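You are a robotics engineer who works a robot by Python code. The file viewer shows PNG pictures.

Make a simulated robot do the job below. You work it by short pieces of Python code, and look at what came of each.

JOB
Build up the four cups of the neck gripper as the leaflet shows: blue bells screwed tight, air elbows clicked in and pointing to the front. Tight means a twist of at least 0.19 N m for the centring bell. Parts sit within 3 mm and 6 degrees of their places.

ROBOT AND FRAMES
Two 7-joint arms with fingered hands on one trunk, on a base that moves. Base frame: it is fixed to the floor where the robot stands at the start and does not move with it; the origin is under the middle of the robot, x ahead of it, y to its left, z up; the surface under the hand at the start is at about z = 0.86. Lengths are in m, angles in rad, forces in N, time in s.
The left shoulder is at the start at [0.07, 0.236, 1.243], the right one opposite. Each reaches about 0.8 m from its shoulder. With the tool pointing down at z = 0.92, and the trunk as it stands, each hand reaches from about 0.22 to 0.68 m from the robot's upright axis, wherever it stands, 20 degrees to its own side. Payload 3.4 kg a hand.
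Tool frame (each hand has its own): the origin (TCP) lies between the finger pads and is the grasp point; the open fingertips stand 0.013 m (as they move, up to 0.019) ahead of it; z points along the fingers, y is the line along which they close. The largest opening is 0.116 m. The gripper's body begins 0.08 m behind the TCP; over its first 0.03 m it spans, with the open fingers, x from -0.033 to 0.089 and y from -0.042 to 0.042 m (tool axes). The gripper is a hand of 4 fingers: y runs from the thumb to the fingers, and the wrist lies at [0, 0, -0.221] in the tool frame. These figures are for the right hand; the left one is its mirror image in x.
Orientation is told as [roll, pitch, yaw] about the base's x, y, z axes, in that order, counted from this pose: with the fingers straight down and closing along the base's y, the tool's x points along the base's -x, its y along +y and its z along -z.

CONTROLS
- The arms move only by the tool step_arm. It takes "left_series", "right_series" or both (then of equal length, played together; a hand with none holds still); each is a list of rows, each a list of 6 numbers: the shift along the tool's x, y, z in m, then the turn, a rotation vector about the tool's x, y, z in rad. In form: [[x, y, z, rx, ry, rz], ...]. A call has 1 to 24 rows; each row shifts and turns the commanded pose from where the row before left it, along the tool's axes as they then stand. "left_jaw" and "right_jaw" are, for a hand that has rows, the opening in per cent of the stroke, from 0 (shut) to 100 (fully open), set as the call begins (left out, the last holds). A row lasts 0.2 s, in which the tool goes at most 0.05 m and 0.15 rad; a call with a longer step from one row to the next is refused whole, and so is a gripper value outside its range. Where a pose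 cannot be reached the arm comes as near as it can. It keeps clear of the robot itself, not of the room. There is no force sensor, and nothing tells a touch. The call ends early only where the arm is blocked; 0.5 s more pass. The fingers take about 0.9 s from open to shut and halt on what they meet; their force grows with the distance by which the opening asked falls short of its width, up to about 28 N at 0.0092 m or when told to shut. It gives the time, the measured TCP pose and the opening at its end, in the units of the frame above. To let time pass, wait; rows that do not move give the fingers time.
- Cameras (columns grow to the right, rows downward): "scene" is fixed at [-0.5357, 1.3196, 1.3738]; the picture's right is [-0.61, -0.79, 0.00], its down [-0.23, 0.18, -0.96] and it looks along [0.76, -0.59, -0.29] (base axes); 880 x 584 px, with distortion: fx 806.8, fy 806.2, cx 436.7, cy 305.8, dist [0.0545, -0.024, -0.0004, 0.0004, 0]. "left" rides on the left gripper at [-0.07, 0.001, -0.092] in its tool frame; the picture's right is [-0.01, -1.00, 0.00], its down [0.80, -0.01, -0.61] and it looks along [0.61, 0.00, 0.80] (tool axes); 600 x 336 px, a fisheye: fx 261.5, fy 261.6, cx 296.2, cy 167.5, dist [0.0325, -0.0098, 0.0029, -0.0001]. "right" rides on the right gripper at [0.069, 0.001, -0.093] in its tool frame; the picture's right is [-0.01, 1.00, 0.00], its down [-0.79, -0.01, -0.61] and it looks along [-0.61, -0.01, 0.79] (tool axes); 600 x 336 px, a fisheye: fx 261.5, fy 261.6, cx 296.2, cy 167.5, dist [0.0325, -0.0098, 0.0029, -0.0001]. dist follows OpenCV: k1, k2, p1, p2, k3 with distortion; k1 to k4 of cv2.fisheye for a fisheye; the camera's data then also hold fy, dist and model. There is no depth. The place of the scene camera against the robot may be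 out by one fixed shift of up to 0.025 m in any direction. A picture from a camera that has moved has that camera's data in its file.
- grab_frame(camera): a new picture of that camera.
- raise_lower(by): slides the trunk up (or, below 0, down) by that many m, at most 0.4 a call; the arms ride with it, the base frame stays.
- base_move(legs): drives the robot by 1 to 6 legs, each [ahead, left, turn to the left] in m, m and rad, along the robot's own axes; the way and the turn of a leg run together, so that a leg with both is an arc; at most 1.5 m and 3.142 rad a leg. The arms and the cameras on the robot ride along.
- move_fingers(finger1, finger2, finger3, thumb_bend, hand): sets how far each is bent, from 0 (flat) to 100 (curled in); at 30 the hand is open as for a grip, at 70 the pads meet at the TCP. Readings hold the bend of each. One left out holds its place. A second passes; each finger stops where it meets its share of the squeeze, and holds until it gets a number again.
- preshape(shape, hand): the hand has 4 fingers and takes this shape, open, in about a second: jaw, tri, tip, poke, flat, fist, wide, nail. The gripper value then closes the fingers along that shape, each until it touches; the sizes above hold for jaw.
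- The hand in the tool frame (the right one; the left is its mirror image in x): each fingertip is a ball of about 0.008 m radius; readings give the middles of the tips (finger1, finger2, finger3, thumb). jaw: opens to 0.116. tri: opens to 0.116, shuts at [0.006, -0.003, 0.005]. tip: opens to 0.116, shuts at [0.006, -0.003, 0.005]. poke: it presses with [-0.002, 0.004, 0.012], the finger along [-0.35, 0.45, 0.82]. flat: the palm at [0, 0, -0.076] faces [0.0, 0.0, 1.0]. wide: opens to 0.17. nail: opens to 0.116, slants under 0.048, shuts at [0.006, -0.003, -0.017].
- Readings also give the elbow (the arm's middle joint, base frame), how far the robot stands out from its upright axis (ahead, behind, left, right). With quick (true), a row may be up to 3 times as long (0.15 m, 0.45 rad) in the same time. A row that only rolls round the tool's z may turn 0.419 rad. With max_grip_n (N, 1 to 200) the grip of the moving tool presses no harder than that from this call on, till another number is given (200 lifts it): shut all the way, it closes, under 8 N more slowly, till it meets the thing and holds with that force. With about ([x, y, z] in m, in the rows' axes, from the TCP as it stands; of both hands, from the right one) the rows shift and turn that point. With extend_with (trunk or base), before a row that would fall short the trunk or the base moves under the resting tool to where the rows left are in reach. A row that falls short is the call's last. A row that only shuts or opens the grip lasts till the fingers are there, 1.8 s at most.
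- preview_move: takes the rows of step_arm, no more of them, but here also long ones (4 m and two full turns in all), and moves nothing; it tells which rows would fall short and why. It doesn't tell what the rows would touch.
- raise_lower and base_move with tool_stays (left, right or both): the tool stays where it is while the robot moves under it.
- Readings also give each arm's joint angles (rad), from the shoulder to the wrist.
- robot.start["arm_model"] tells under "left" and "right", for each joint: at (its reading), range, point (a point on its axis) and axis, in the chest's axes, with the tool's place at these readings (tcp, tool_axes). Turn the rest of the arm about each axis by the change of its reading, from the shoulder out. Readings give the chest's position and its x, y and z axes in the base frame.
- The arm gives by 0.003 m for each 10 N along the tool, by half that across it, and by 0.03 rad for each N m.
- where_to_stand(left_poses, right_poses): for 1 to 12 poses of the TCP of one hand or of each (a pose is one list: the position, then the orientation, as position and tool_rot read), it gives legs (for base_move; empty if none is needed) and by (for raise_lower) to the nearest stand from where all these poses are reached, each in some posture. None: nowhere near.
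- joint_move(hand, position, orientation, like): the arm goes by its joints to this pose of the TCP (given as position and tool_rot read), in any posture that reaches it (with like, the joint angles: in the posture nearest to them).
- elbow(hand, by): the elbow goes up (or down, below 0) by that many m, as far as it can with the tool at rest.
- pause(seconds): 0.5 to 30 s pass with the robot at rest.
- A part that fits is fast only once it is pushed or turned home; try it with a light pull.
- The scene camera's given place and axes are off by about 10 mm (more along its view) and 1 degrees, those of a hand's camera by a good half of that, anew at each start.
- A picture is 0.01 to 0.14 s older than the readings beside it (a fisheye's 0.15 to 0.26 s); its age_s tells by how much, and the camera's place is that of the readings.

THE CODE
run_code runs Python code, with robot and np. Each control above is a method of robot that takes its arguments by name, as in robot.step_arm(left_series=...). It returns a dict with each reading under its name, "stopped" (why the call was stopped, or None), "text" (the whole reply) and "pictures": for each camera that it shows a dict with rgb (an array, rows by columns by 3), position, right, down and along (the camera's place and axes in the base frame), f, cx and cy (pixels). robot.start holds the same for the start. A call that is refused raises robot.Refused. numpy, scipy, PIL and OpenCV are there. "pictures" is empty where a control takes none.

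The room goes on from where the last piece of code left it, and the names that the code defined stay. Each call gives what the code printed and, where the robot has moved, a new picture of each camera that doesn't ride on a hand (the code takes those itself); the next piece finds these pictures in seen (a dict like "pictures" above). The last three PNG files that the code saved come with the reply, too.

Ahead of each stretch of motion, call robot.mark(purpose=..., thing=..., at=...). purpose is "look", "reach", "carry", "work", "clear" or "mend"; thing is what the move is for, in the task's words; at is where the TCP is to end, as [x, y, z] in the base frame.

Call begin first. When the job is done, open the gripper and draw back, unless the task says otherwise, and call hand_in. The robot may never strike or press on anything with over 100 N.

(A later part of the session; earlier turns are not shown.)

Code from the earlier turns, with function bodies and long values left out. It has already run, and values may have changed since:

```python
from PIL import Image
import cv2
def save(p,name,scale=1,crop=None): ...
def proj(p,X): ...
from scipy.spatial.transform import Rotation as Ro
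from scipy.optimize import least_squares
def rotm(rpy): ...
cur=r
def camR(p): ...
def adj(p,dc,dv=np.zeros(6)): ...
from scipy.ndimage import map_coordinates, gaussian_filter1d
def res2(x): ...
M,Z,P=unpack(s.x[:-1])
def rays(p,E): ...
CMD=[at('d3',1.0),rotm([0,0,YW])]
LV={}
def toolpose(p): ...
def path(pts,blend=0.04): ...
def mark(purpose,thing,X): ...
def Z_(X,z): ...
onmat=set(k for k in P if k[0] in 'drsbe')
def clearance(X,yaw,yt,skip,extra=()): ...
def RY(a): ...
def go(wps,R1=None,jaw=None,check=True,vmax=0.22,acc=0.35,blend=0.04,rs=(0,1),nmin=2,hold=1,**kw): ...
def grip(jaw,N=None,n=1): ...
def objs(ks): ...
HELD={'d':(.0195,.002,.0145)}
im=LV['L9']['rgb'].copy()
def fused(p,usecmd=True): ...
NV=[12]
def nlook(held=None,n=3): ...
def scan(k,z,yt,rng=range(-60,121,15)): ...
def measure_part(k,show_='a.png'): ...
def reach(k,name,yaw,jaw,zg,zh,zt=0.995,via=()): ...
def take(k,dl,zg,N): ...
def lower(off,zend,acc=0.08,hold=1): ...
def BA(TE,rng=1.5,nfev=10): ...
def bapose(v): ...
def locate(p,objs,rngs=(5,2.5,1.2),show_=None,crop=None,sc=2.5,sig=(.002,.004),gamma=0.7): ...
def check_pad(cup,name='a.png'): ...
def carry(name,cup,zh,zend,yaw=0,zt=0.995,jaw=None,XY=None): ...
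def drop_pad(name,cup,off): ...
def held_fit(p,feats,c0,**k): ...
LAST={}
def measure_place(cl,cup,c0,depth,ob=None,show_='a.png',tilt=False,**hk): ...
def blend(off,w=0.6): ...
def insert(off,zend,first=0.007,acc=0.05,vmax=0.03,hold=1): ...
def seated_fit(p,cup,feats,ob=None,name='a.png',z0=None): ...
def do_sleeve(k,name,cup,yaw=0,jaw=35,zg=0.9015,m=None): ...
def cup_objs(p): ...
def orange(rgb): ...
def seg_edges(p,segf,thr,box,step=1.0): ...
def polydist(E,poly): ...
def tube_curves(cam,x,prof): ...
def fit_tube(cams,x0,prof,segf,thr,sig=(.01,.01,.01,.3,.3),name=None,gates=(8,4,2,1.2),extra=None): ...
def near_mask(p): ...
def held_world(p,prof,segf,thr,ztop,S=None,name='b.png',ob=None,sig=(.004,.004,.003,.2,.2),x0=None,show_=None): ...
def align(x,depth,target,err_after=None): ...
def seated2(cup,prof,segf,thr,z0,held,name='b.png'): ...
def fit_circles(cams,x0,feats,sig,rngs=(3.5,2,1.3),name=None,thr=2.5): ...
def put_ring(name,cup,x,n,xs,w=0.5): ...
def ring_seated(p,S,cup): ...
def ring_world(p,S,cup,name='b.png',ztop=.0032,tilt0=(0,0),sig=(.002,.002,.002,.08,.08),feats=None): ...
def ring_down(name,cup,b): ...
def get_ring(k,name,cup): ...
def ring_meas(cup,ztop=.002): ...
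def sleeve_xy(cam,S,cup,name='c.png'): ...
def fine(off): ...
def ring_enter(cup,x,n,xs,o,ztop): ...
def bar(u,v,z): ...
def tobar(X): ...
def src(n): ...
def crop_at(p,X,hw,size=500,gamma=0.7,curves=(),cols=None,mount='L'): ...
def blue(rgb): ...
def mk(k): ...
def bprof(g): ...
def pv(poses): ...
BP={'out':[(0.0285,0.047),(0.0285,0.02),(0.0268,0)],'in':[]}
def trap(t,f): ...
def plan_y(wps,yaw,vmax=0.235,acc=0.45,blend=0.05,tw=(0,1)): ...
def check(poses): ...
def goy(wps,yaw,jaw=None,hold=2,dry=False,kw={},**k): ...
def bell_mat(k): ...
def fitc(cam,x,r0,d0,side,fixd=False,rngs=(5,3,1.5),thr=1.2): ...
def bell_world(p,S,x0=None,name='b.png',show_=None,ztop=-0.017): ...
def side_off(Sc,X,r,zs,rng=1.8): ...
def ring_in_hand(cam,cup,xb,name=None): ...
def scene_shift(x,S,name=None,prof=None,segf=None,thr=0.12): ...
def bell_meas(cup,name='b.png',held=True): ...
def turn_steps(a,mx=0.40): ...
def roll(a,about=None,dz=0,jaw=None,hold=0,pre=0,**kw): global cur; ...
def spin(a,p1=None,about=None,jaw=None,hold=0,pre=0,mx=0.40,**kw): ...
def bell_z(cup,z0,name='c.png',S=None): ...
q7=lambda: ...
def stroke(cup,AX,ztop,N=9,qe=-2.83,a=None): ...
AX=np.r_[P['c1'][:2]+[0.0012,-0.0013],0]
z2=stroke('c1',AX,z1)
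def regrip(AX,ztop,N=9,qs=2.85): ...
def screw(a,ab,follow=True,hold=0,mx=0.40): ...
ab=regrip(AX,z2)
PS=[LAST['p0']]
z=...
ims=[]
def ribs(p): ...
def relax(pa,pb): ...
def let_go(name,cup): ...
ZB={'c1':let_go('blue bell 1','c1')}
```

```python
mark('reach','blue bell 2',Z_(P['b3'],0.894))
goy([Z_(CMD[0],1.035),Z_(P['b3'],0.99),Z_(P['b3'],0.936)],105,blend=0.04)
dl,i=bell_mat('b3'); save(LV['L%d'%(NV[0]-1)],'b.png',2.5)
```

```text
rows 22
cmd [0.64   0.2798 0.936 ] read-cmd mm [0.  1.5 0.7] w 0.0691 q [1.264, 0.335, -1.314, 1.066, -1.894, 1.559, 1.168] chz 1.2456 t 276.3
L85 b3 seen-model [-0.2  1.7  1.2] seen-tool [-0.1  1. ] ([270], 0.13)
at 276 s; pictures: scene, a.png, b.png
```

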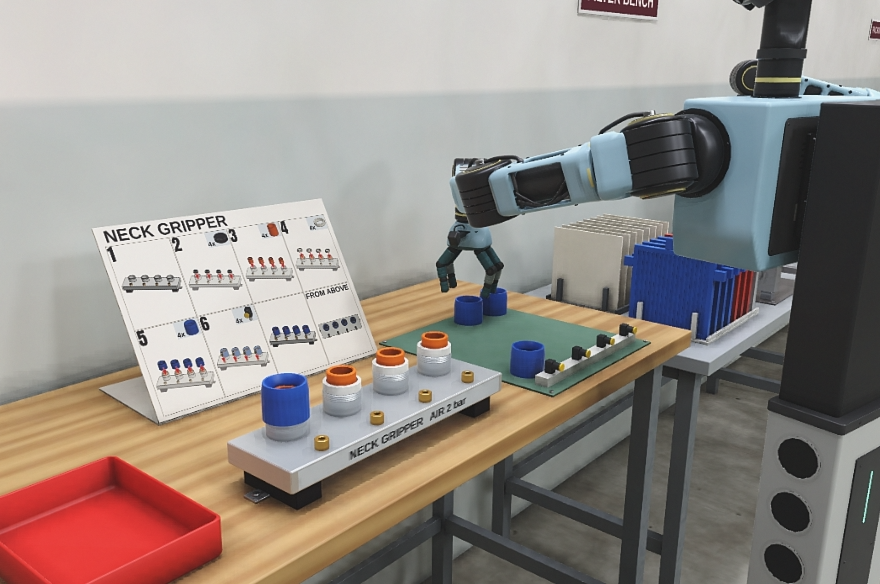

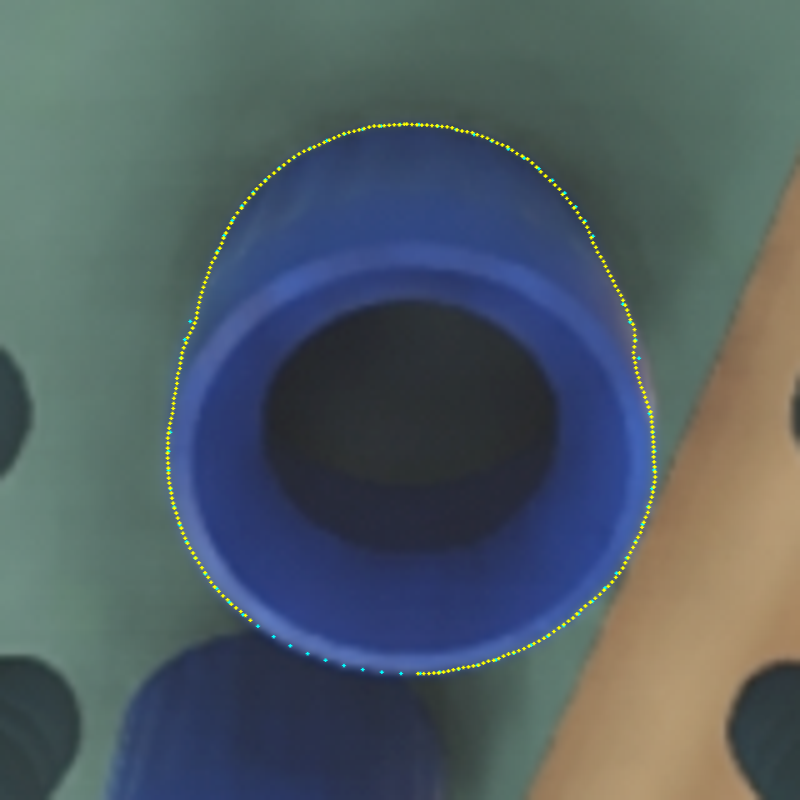

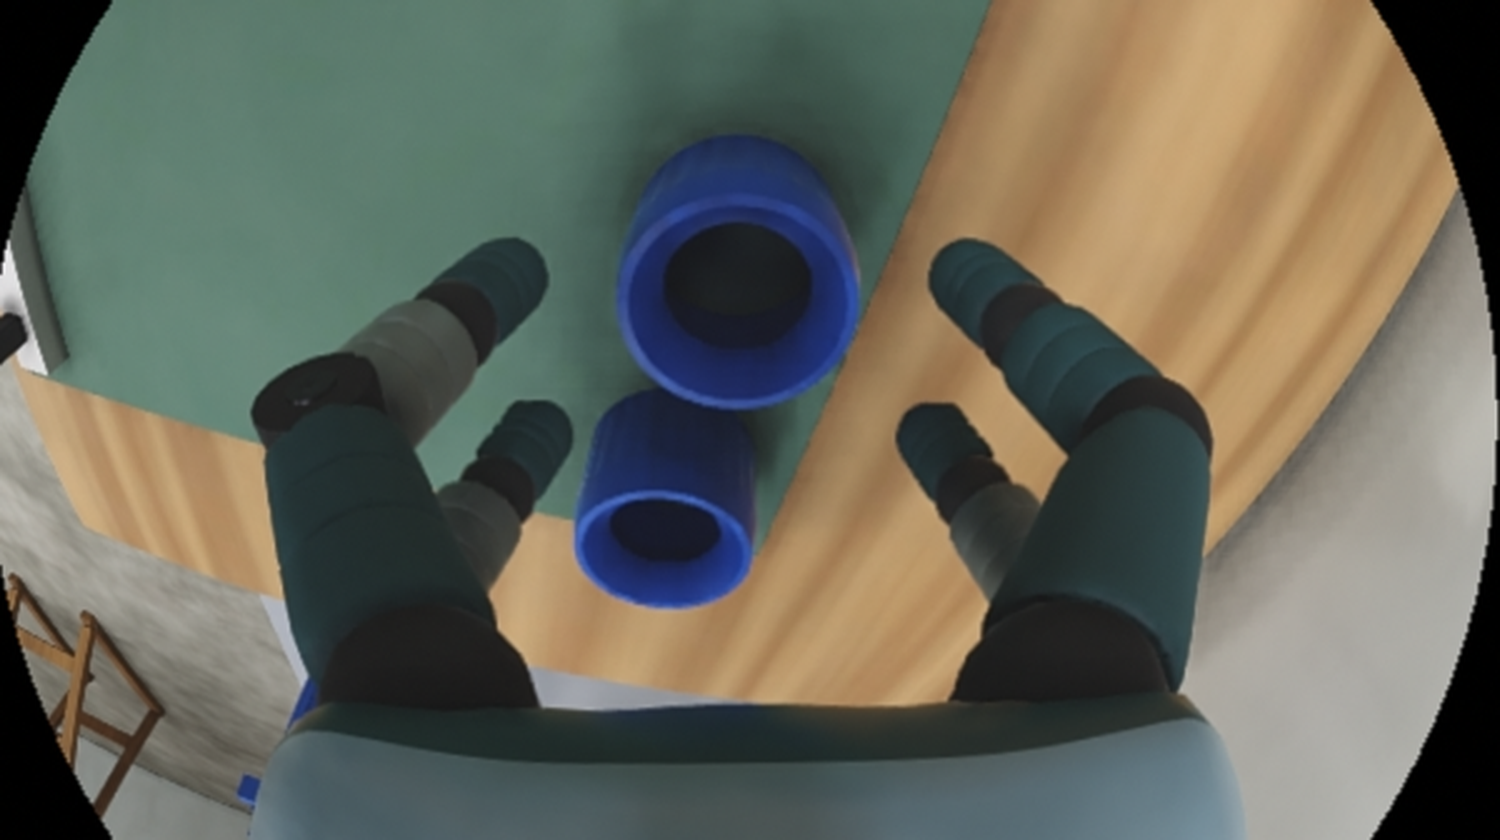

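```python
def in_tool(z0=-0.017):
    p=nlook(HELD['b'],2); q=fused(p); cam=adj(q,M['L']); cam['fmask']=near_mask(p); tp,R=toolpose(q)
    x,i2=fit_tube([(cam,0.4)],np.r_[tp+R@[0,0,z0],0,0],BP,blue,0.12,(.004,.004,.003,.01,.01),None,gates=(7,4,2,1.2)); tin=R.T@(x[:3]-tp); print('   in tool',(tin*1e3).round(1),i2); return tin
def bring_bell(k,name,cup,dl,yaw,ro,via=None,N=8):
    take(k,dl*0.8,0.894,N)
    assert 0.038<cur['left_grip_width']<0.052
    tin=in_tool(); assert np.abs(tin[:2]).max()<0.004
    tgt=np.r_[P[cup][:2]+ro-(RY(yaw)@tin)[:2]-[-0.0004,0.0004],0.9965]
    mark('carry',name,Z_(P[cup],0.976))
    goy(via or [Z_(CMD[0],1.0),Z_(tgt,1.05),tgt],yaw,acc=0.35,blend=0.04,tw=(0.08,0.95)) if via is None else goy(via(tgt),yaw,acc=0.35,blend=0.04,tw=(0.08,0.95))
    return bell_ring(cup)
def bell_ring(cup):
    x,n,b=bell_meas(cup); Sc=adj(LAST['S'],M['S'])
    X,a1,a2=ring_in_hand(LAST['cam'],cup,LAST['xh'],'a.png'); bh=LAST['xh'][:3]-n*0.047
    r=side_off(Sc,P[cup],0.0253,np.linspace(.952,.958,5)); e=r[3]
    print('   hand: ring-cup',((X-P[cup][:2])*1e3).round(1),a1,a2,'bell-ring',((bh[:2]-X)*1e3).round(1),'along e %.1f'%((bh[:2]-X)@e[:2]*1e3),'| scene along e: ring %.1f bell %.1f'%(r[0],(b-P[cup])@e*1e3),r[1:3])
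    oh=bh[:2]-X; t=LAST['R'][:2,1]; oe=0.6*((b-P[cup])@e-r[0]*1e-3)+0.4*(oh@e[:2])
    o=np.linalg.solve(np.array([t,e[:2]]),[oh@t,oe]); print('   bell-ring',(o*1e3).round(1),'gap %.1f'%((b[2]-0.961)*1e3)); return o,b
# height of the carried bell's bottom over the cups it passes
def path_clear(wps,r=0.029,down=0.031,blend=0.04,skip=()):
    pl=path([CMD[0]]+list(wps),blend); best=1
    for c in ['c1','c2','c3','c4']:
        if c in skip: continue
        top=0.989 if c in ZB else 0.974; dr=np.maximum(np.linalg.norm(pl[:,:2]-P[c][:2],axis=1)-r-0.029,0); dz=np.maximum(pl[:,2]-down-top,0); best=min(best,np.hypot(dr,dz).min())
    return best
print(path_clear([Z_(CMD[0],1.0),Z_(P['c2'],1.05),Z_(P['c2'],0.9965)],skip=['c2']))
pl=path([Z_(CMD[0],0.894),Z_(CMD[0],1.0),Z_(P['c2'],1.05),Z_(P['c2'],0.9965)],0.04); d=np.linalg.norm(pl[:,:2]-P['c2'][:2],axis=1); print('lowest bottom while over 4 mm off the axis',(pl[(d>0.004)&(d<0.06),2]-0.031).min())
o,b=bring_bell('b3','blue bell 2','c2',dl,245,np.array([-0.0001,-0.0004]))
```

```text
0.0364769209517518
lowest bottom while over 4 mm off the axis 1.0055598034542985
cmd [0.6399 0.2806 0.894 ] read-cmd mm [-0.8  1.4  0.9] w 0.0691 q [1.206, 0.311, -1.34, 1.002, -1.92, 1.475, 1.14] chz 1.2456 t 278.0
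cmd [0.6399 0.2806 0.894 ] read-cmd mm [-0.5  1.4  0.9] w 0.0407 q [1.206, 0.309, -1.34, 1.0, -1.92, 1.475, 1.138] chz 1.2456 t 279.8
  tips [[-0.0198, 0.028, 0.0038], [0.0187, 0.0291, 0.0044], [0.0191, -0.0293, 0.0041], [-0.0195, -0.0268, 0.0045]] [57.0, 55.0, 56.0, 56.0]
   in tool [  1.3   0.  -17.4] ([230], 0.11)
  rows 24
cmd [0.3093 0.7755 0.9965] read-cmd mm [-0.2  3.6  0.9] w 0.0406 q [1.082, 2.049, -1.384, 1.691, -1.381, 1.297, 2.557] chz 1.2447 t 285.4
L87 tool-cmd [-1.2  3.9  1.1] (55, 0.19) top in tool [  1.2   0.3 -17.3] tilt [-0.3  0.1] ([242], 0.16) scene shift [-0.5 -3. ] 97
   bottom-cup [-0.5  3.  15.6] top z 1.0119
   hand: ring-cup [ 0.5 -0.5] 42 0.2 bell-ring [-1.2  3.1] along e -2.0 | scene along e: ring 0.4 bell -2.3 (np.float64(-0.42219748618502495), array([29., 18.]))
   bell-ring [-1.1  3.5] gap 3.9
at 285 s; pictures: scene, b.png, a.png
```

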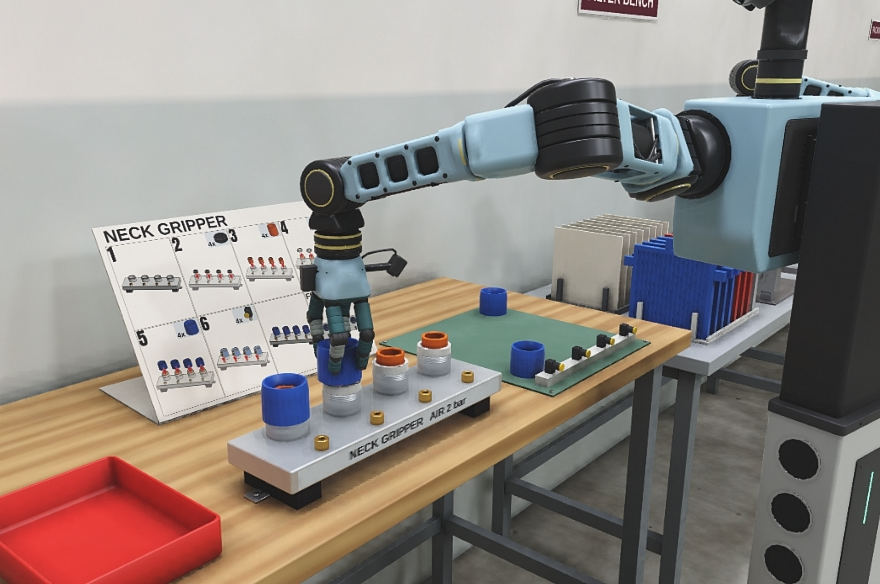

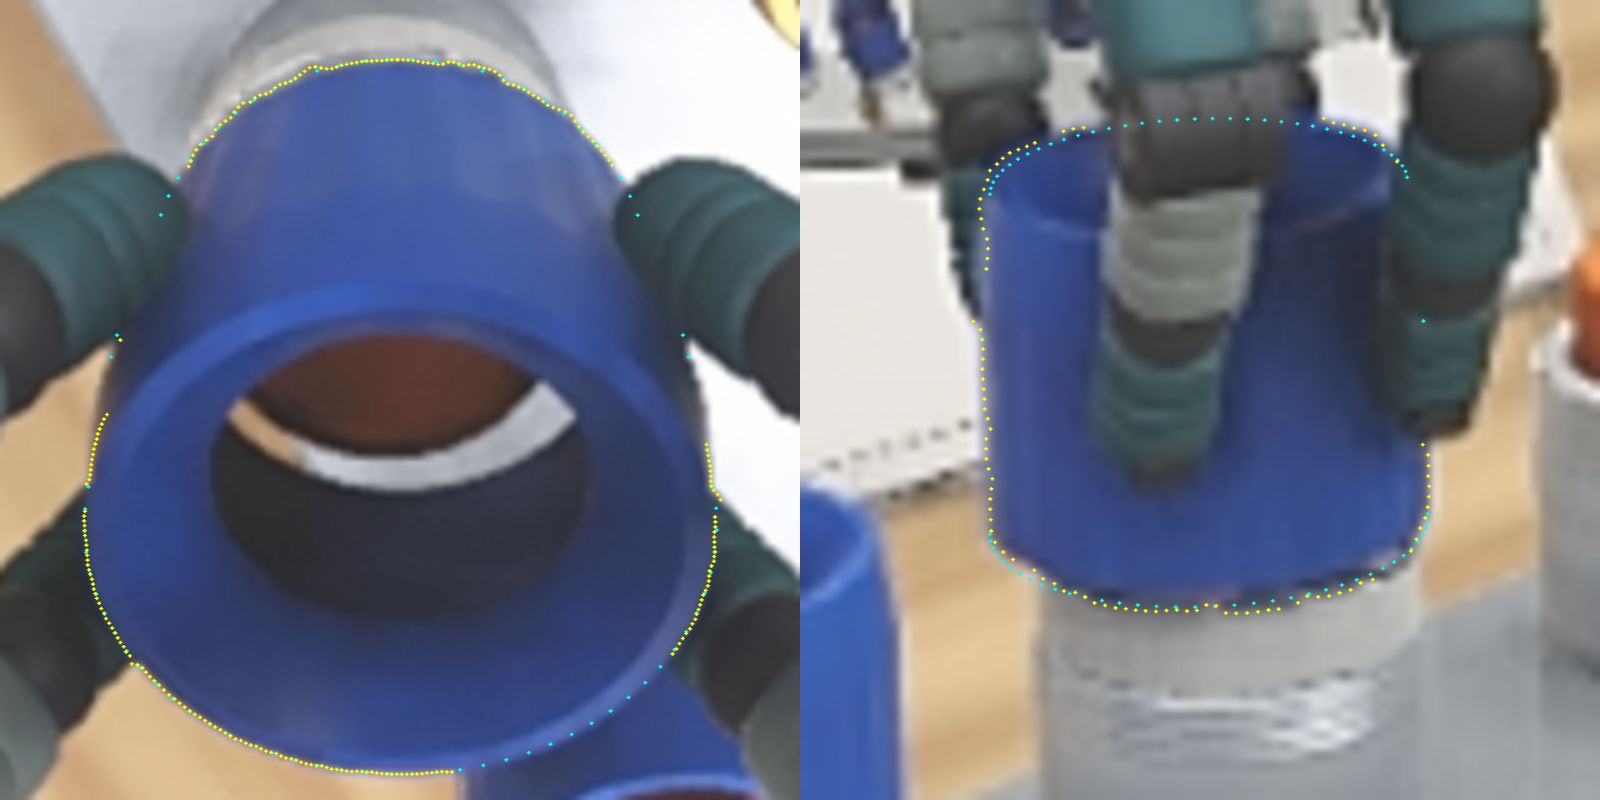

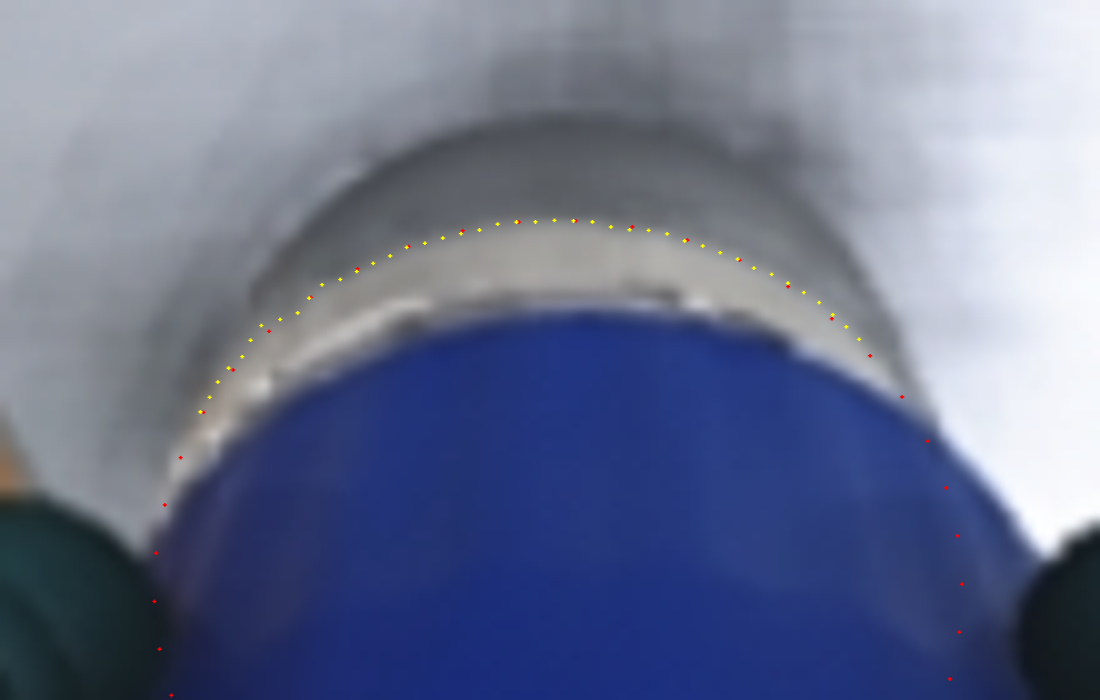

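```python
d=np.array([0.0009,-0.0024,-0.0012]); go([CMD[0]+d],acc=0.04,hold=2,nmin=3)
o,b=bell_ring('c2')
```

```text
cmd [0.3102 0.7731 0.9953] read-cmd mm [-1.   1.9  1.3] w 0.0406 q [1.079, 2.051, -1.384, 1.707, -1.382, 1.292, 2.571] chz 1.2447 t 286.5
L88 tool-cmd [-0.8  2.   1.6] (50, 0.29) top in tool [  1.1   0.4 -17.2] tilt [0.4 0.3] ([250], 0.16) scene shift [-0.5 -4.1] 73
   bottom-cup [ 0.7 -0.7 13.7] top z 1.0100
   hand: ring-cup [-0.  -0.2] 3 0.0 bell-ring [ 0.4 -0.9] along e 0.6 | scene along e: ring 0.4 bell 0.3 (np.float64(-0.2917314887963881), array([21., 16.]))
   bell-ring [ 0.5 -0.5] gap 2.0
at 287 s; pictures: scene, b.png, a.png
```

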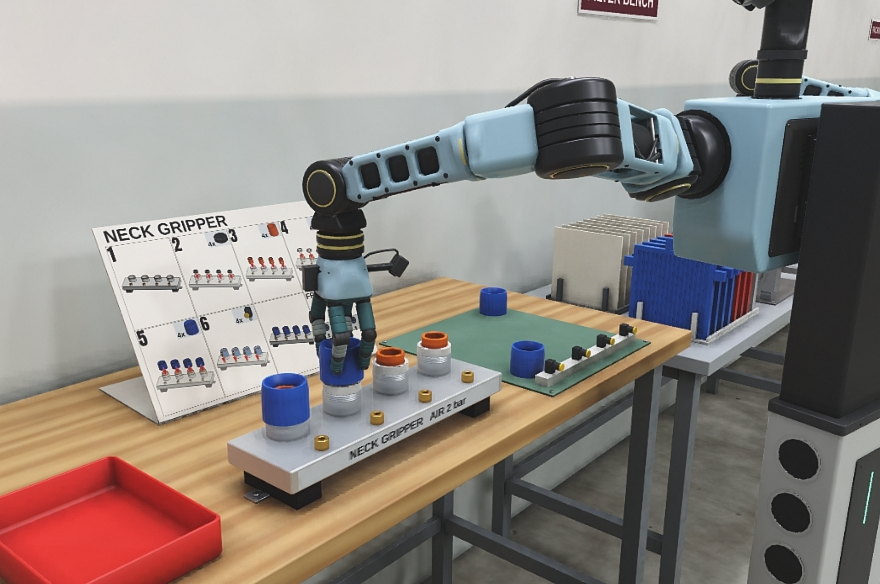

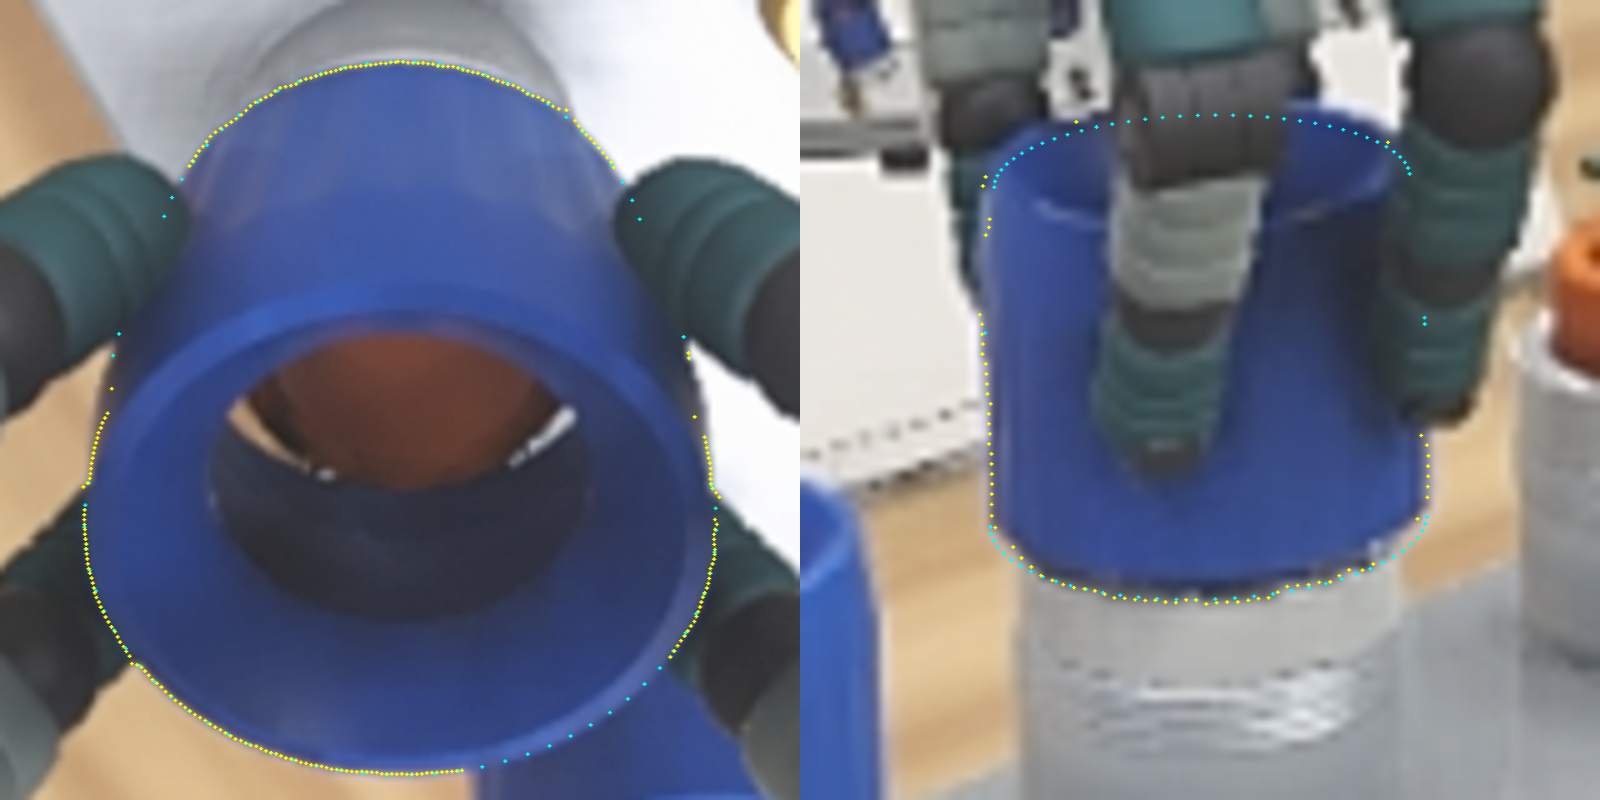

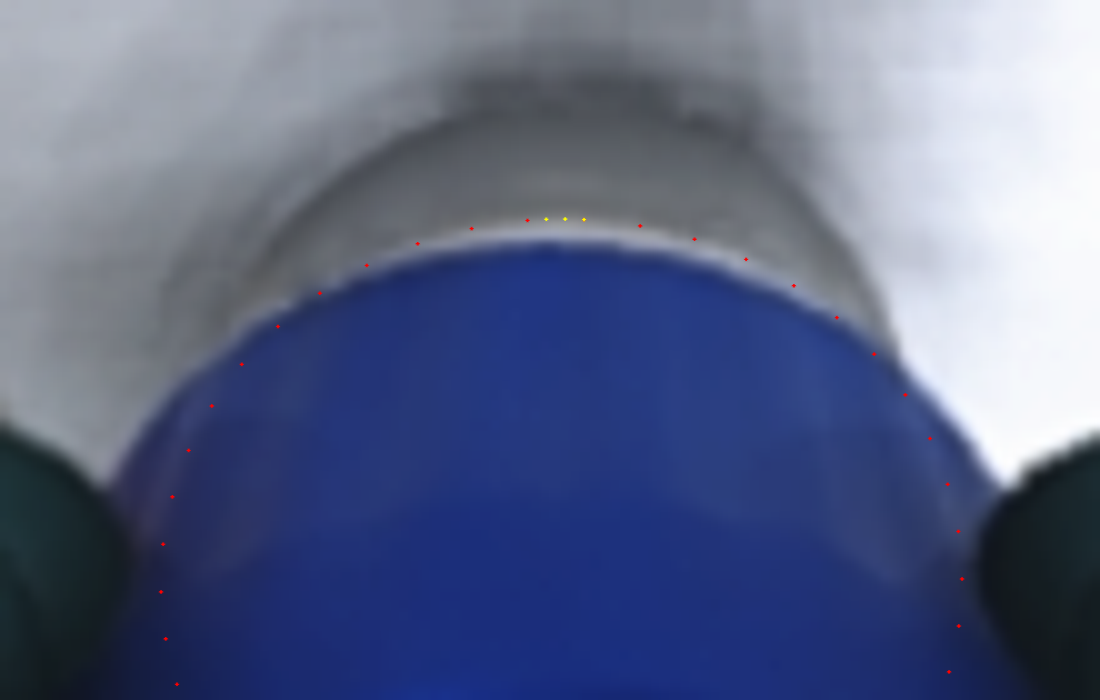

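```python
def bell_down(cup,o):
    insert(o,0.9862,first=0.003,vmax=0.02,hold=0)
    x,n,b=bell_meas(cup,'a.png')
    assert b[2]-P[cup][2]<0.0095 and LAST['tin'][2]>-0.0185 and np.abs(x[3:]).max()<0.03
    insert((b-P[cup])*0.8,CMD[0][2]-(b[2]-P[cup][2])-0.0035,first=0.004,vmax=0.025,hold=0)
    x,n,b=bell_meas(cup); return x,n,b
x,n,b=bell_down('c2',np.array([0.0002,-0.0003]))
```

```text
cmd [0.31   0.7734 0.9862] read-cmd mm [-0.8  1.5  1.3] w 0.0399 q [1.072, 2.044, -1.405, 1.705, -1.384, 1.265, 2.571] chz 1.2447 t 288.1
L89 tool-cmd [-1.3  0.8  1.2] (45, 0.25) top in tool [  1.1   0.1 -17.2] tilt [0.  0.3] ([249], 0.14) scene shift [-1.1 -1.1] 102
   bottom-cup [ 0.1 -1.3  7.2] top z 1.0034
cmd [0.3099 0.7745 0.9755] read-cmd mm [-1.7  2.   3.9] w 0.0399 q [1.065, 2.035, -1.426, 1.698, -1.386, 1.236, 2.567] chz 1.2448 t 289.8
L90 tool-cmd [-1.4  1.2  2.5] (44, 0.34) top in tool [  1.    0.1 -17.5] tilt [ 0.6 -0.2] ([248], 0.13) scene shift [-0.8 -0.9] 100
   bottom-cup [ 0.1  0.3 -1.6] top z 0.9947
at 290 s; pictures: scene, a.png, b.png
```

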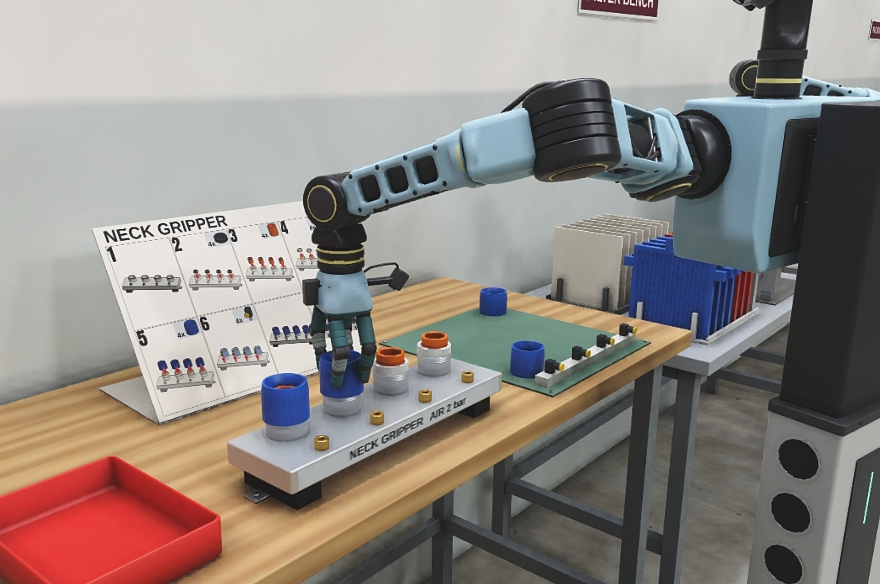

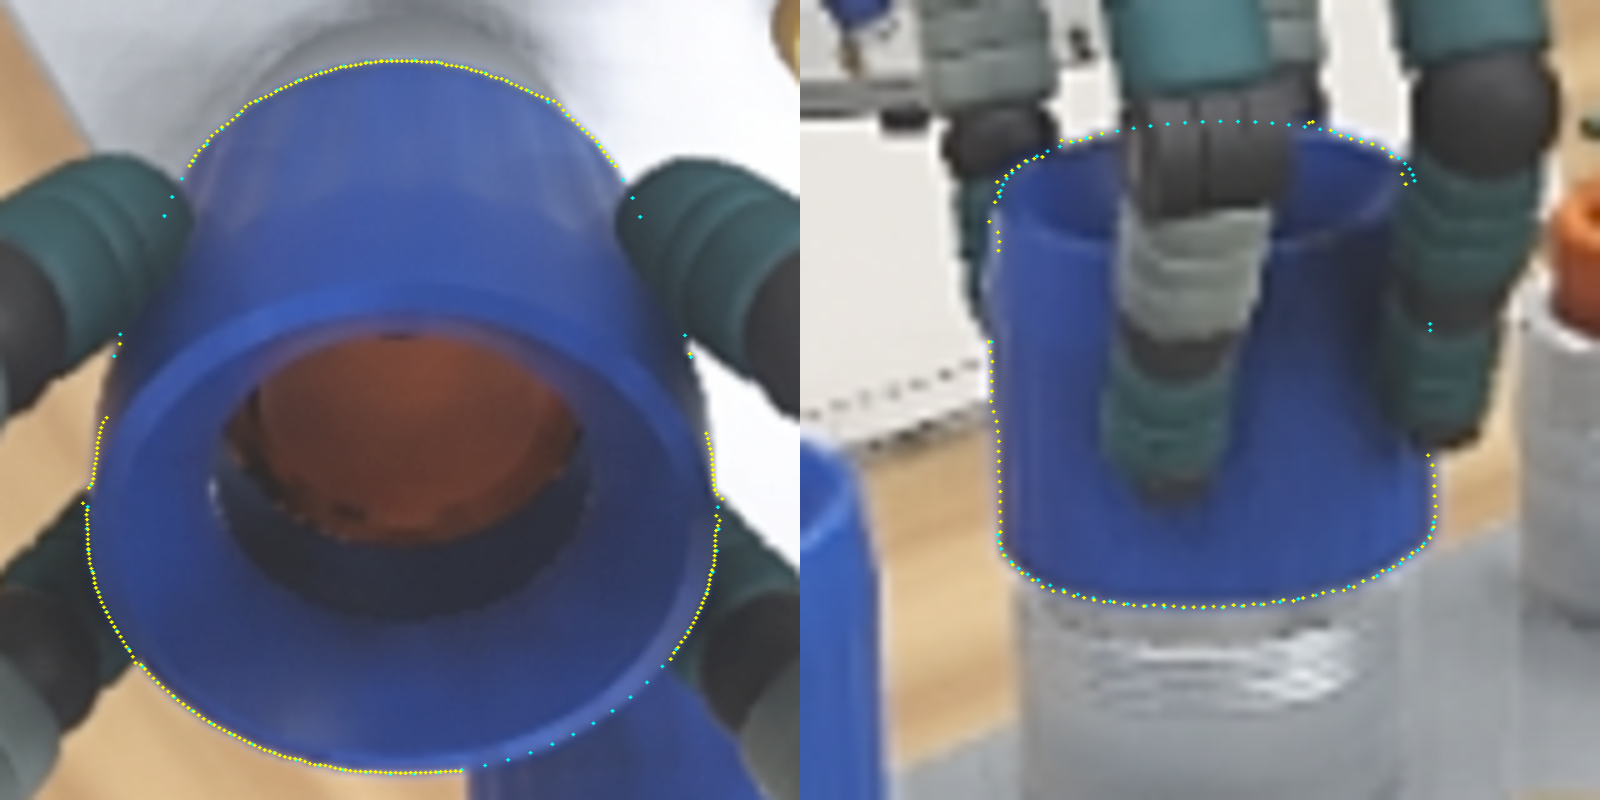

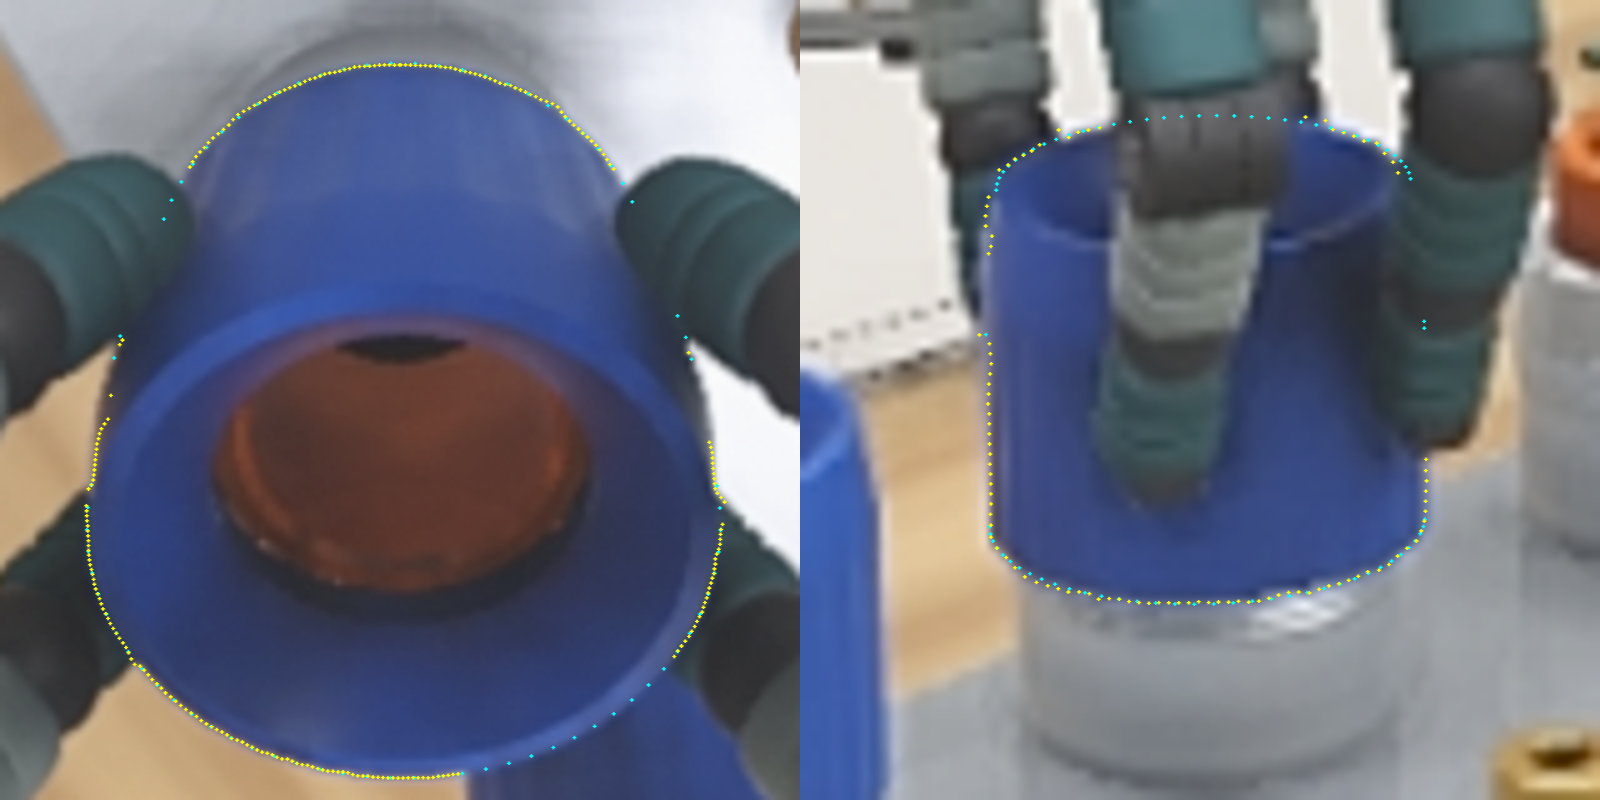

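```python
for yt in (0.03,0.038,0.043):
    print(yt,min(clearance(Z_(P['c2'],0.969),np.radians(a),yt,list(onmat),[('n',P['c1'],0.029,0.989)])[0] for a in range(0,360,10)))
def screw_bell(name,cup,err=(-0.0012,0.0013),total=19.2):
    mark('work',name,Z_(P[cup],0.970))
    AX=np.r_[P[cup][:2]-err,0]; ab=LAST['tin']*[1,1,0]; done=0; z=0.9946
    a=q7()+2.83; screw(a,ab); done+=a
    while True:
        zn=bell_z(cup,z-0.0016,'a.png'); print('   turned %.2f rad, expected top %.4f'%(done,0.9947-done*0.002/2/np.pi))
        assert zn<z-0.0009; z=zn; left=total-done
        if left<=5.4:
            ab=regrip(AX,z,7,qs=min(2.85,max(left+0.7-2.83,QS_LAST))); lag=screw(left,ab,hold=1,mx=0.3); break
        ab=regrip(AX,z,8); a=min(q7()+2.83,left-1.0); screw(a,ab); done+=a
    z=bell_z(cup,0.989,'a.png'); return lag,ab
QS_LAST=0.6
lag,ab=screw_bell('blue bell 2','c2')
```

```text
0.03 0.0071835271834684265
0.038 0.003858811636498597
0.043 0.001380195857058517
cmd [0.3108 0.7746 0.9738] yaw -64 read-cmd [-1.1  2.6  3.2] lag mrad [-1.7 -2.6  5. ] w 0.04 q [1.255, 2.026, -1.525, 1.693, -1.459, 1.316, -2.82] t 293.4 rows 15
   scene: top z 0.9929 side -0.2 117
   turned 5.40 rad, expected top 0.9930
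cmd [0.3106 0.7763 0.9744] yaw 261 read-cmd [-0.7  1.   1.5] lag mrad [-1.2  2.9  6.2] w 0.0602 q [1.091, 2.021, -1.447, 1.681, -1.395, 1.244, 2.838] t 297.9 rows 16
cmd [0.3106 0.7763 0.9744] read-cmd mm [-0.8  0.8  1.6] w 0.0411 q [1.091, 2.021, -1.447, 1.681, -1.395, 1.244, 2.838] chz 1.2449 t 299.3
  tips [[-0.0184, 0.0279, 0.0053], [0.0187, 0.0292, 0.0044], [0.019, -0.0291, 0.004], [-0.0191, -0.028, 0.004]] [56.0, 56.0, 56.0, 56.0]
   in tool [ -0.6  -0.5 -18.3] ([252], 0.15)
cmd [0.3102 0.7764 0.9726] yaw -64 read-cmd [-0.6  2.   1.8] lag mrad [-0.2 -1.4  6. ] w 0.0407 q [1.281, 2.018, -1.559, 1.686, -1.473, 1.309, -2.817] t 302.9 rows 15
   scene: top z 0.9911 side -0.2 115
   turned 11.07 rad, expected top 0.9912
cmd [0.3106 0.7763 0.9726] yaw 261 read-cmd [-1.7  2.5  0.9] lag mrad [-3.2  3.8  3.2] w 0.0604 q [1.094, 2.018, -1.456, 1.677, -1.396, 1.241, 2.833] t 307.4 rows 16
cmd [0.3106 0.7763 0.9726] read-cmd mm [-1.9  1.5  1.5] w 0.0416 q [1.094, 2.019, -1.456, 1.679, -1.396, 1.239, 2.833] chz 1.2451 t 308.9
  tips [[-0.0193, 0.0289, 0.0055], [0.019, 0.0287, 0.0038], [0.0193, -0.0295, 0.0038], [-0.0193, -0.0279, 0.0038]] [56.0, 56.0, 55.0, 56.0]
   in tool [ -0.9  -0.1 -18.7] ([252], 0.15)
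cmd [0.3102 0.7762 0.9708] yaw -64 read-cmd [-0.5  2.8  1. ] lag mrad [-0.6  0.8  5. ] w 0.0416 q [1.255, 2.023, -1.538, 1.688, -1.461, 1.304, -2.817] t 312.5 rows 15
   scene: top z 0.9893 side -0.2 111
   turned 16.73 rad, expected top 0.9894
cmd [0.3106 0.7763 0.9708] yaw 132 read-cmd [-2.4  2.7  2.7] lag mrad [-2.2  0.4  2. ] w 0.0603 q [1.175, 2.019, -1.501, 1.681, -1.426, 1.267, 0.588] t 316.0 rows 11
cmd [0.3106 0.7763 0.9708] read-cmd mm [-2.2  2.6  2.3] w 0.0427 q [1.175, 2.019, -1.501, 1.681, -1.426, 1.267, 0.588] chz 1.2441 t 317.4
  tips [[-0.0191, 0.028, 0.0036], [0.0186, 0.0276, 0.0038], [0.0191, -0.0286, 0.0044], [-0.0183, -0.029, 0.0037]] [57.0, 56.0, 56.0, 55.0]
   in tool [ -0.7  -0.5 -17.8] ([306], 0.14)
cmd [0.3098 0.7773 0.97  ] yaw -10 read-cmd [-2.2  2.   0.6] lag mrad [-3.1  0.8 30. ] w 0.0405 q [1.227, 2.018, -1.529, 1.676, -1.447, 1.29, -1.854] t 320.0 rows 10
   scene: top z 0.9887 side -0.0 125
at 320 s; pictures: scene, a.png
```

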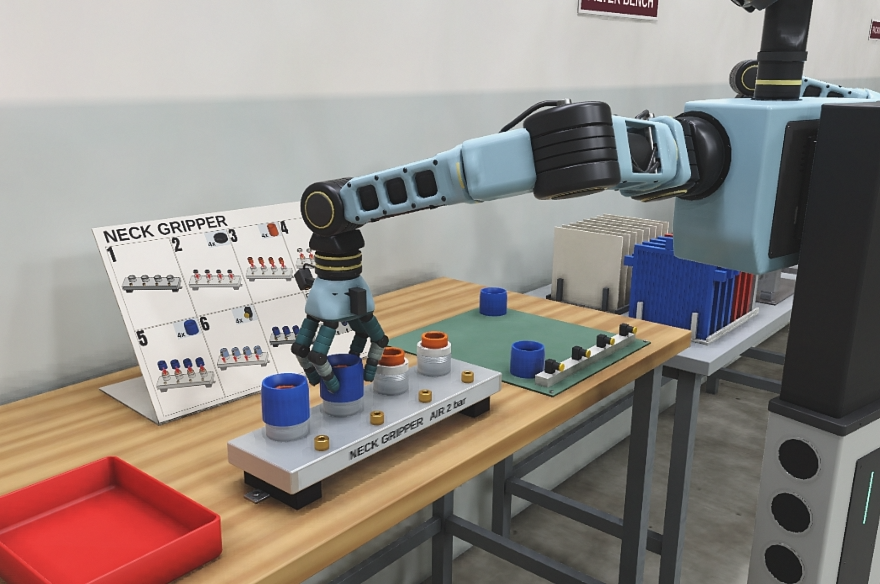

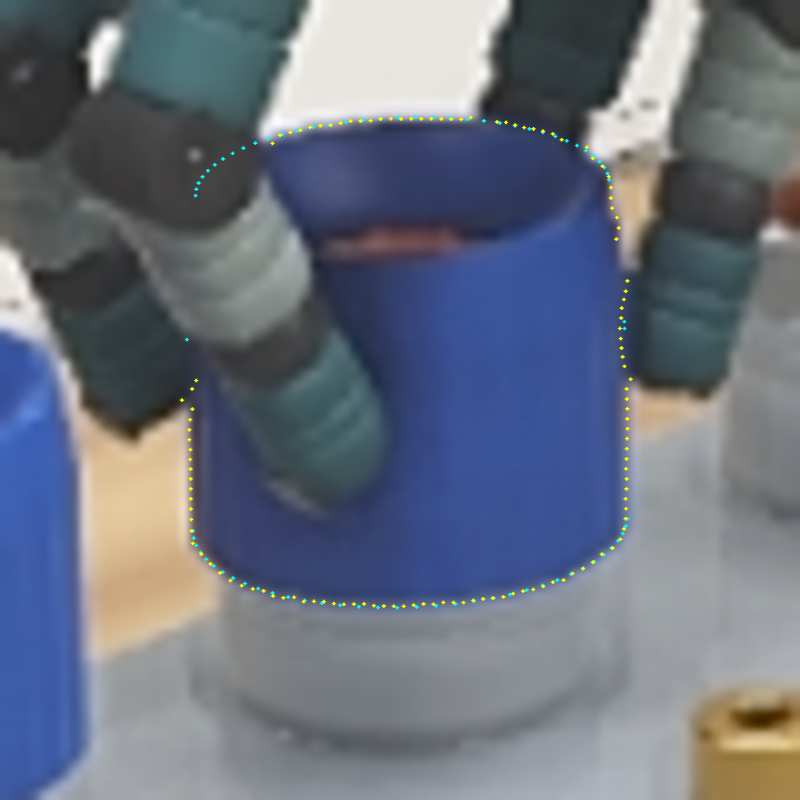

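```python
def let_go(name,cup):
    qa=q7(); mark('clear',name,CMD[0]+[0,0,0.05]); grip(52)
    print('   spring back: q7 %.1f mrad -> twist %.2f N m'%((qa-q7())*1e3,(qa-q7())/0.03))
    return bell_z(cup,0.989,'c.png')
ZB['c2']=let_go('blue bell 2','c2'); bell_z('c1',0.989,None)
mark('reach','blue bell 3',Z_(P['b2'],0.894))
goy([Z_(CMD[0],1.035),Z_(P['b2'],0.98),Z_(P['b2'],0.936)],110,blend=0.04,tw=(0.1,1),jaw=57)
dl,i=bell_mat('b2'); save(LV['L%d'%(NV[0]-1)],'b.png',2.5)
```

```text
cmd [0.3098 0.7773 0.97  ] read-cmd mm [-1.4  1.6  0.3] w 0.0612 q [1.227, 2.016, -1.531, 1.677, -1.449, 1.29, -1.881] chz 1.2417 t 321.2
  tips [[-0.0194, 0.0385, 0.0046], [0.0196, 0.0382, 0.0054], [0.019, -0.0382, 0.0045], [-0.0194, -0.0389, 0.0038]] [49.0, 49.0, 49.0, 48.0]
   spring back: q7 27.0 mrad -> twist 0.90 N m
   scene: top z 0.9887 side 0.3 110
   scene: top z 0.9888 side 0.0 169
  rows 21
cmd [0.6583 0.1968 0.936 ] read-cmd mm [-1.5  1.9 -0.5] w 0.0653 q [1.333, -0.014, -1.358, 0.653, -1.887, 1.513, 1.21] chz 1.2432 t 326.4
L94 b2 seen-model [0.1 1.4 1.5] seen-tool [ 0.9 -0.4] ([301], 0.13)
at 326 s; pictures: scene, c.png, a.png, b.png
```

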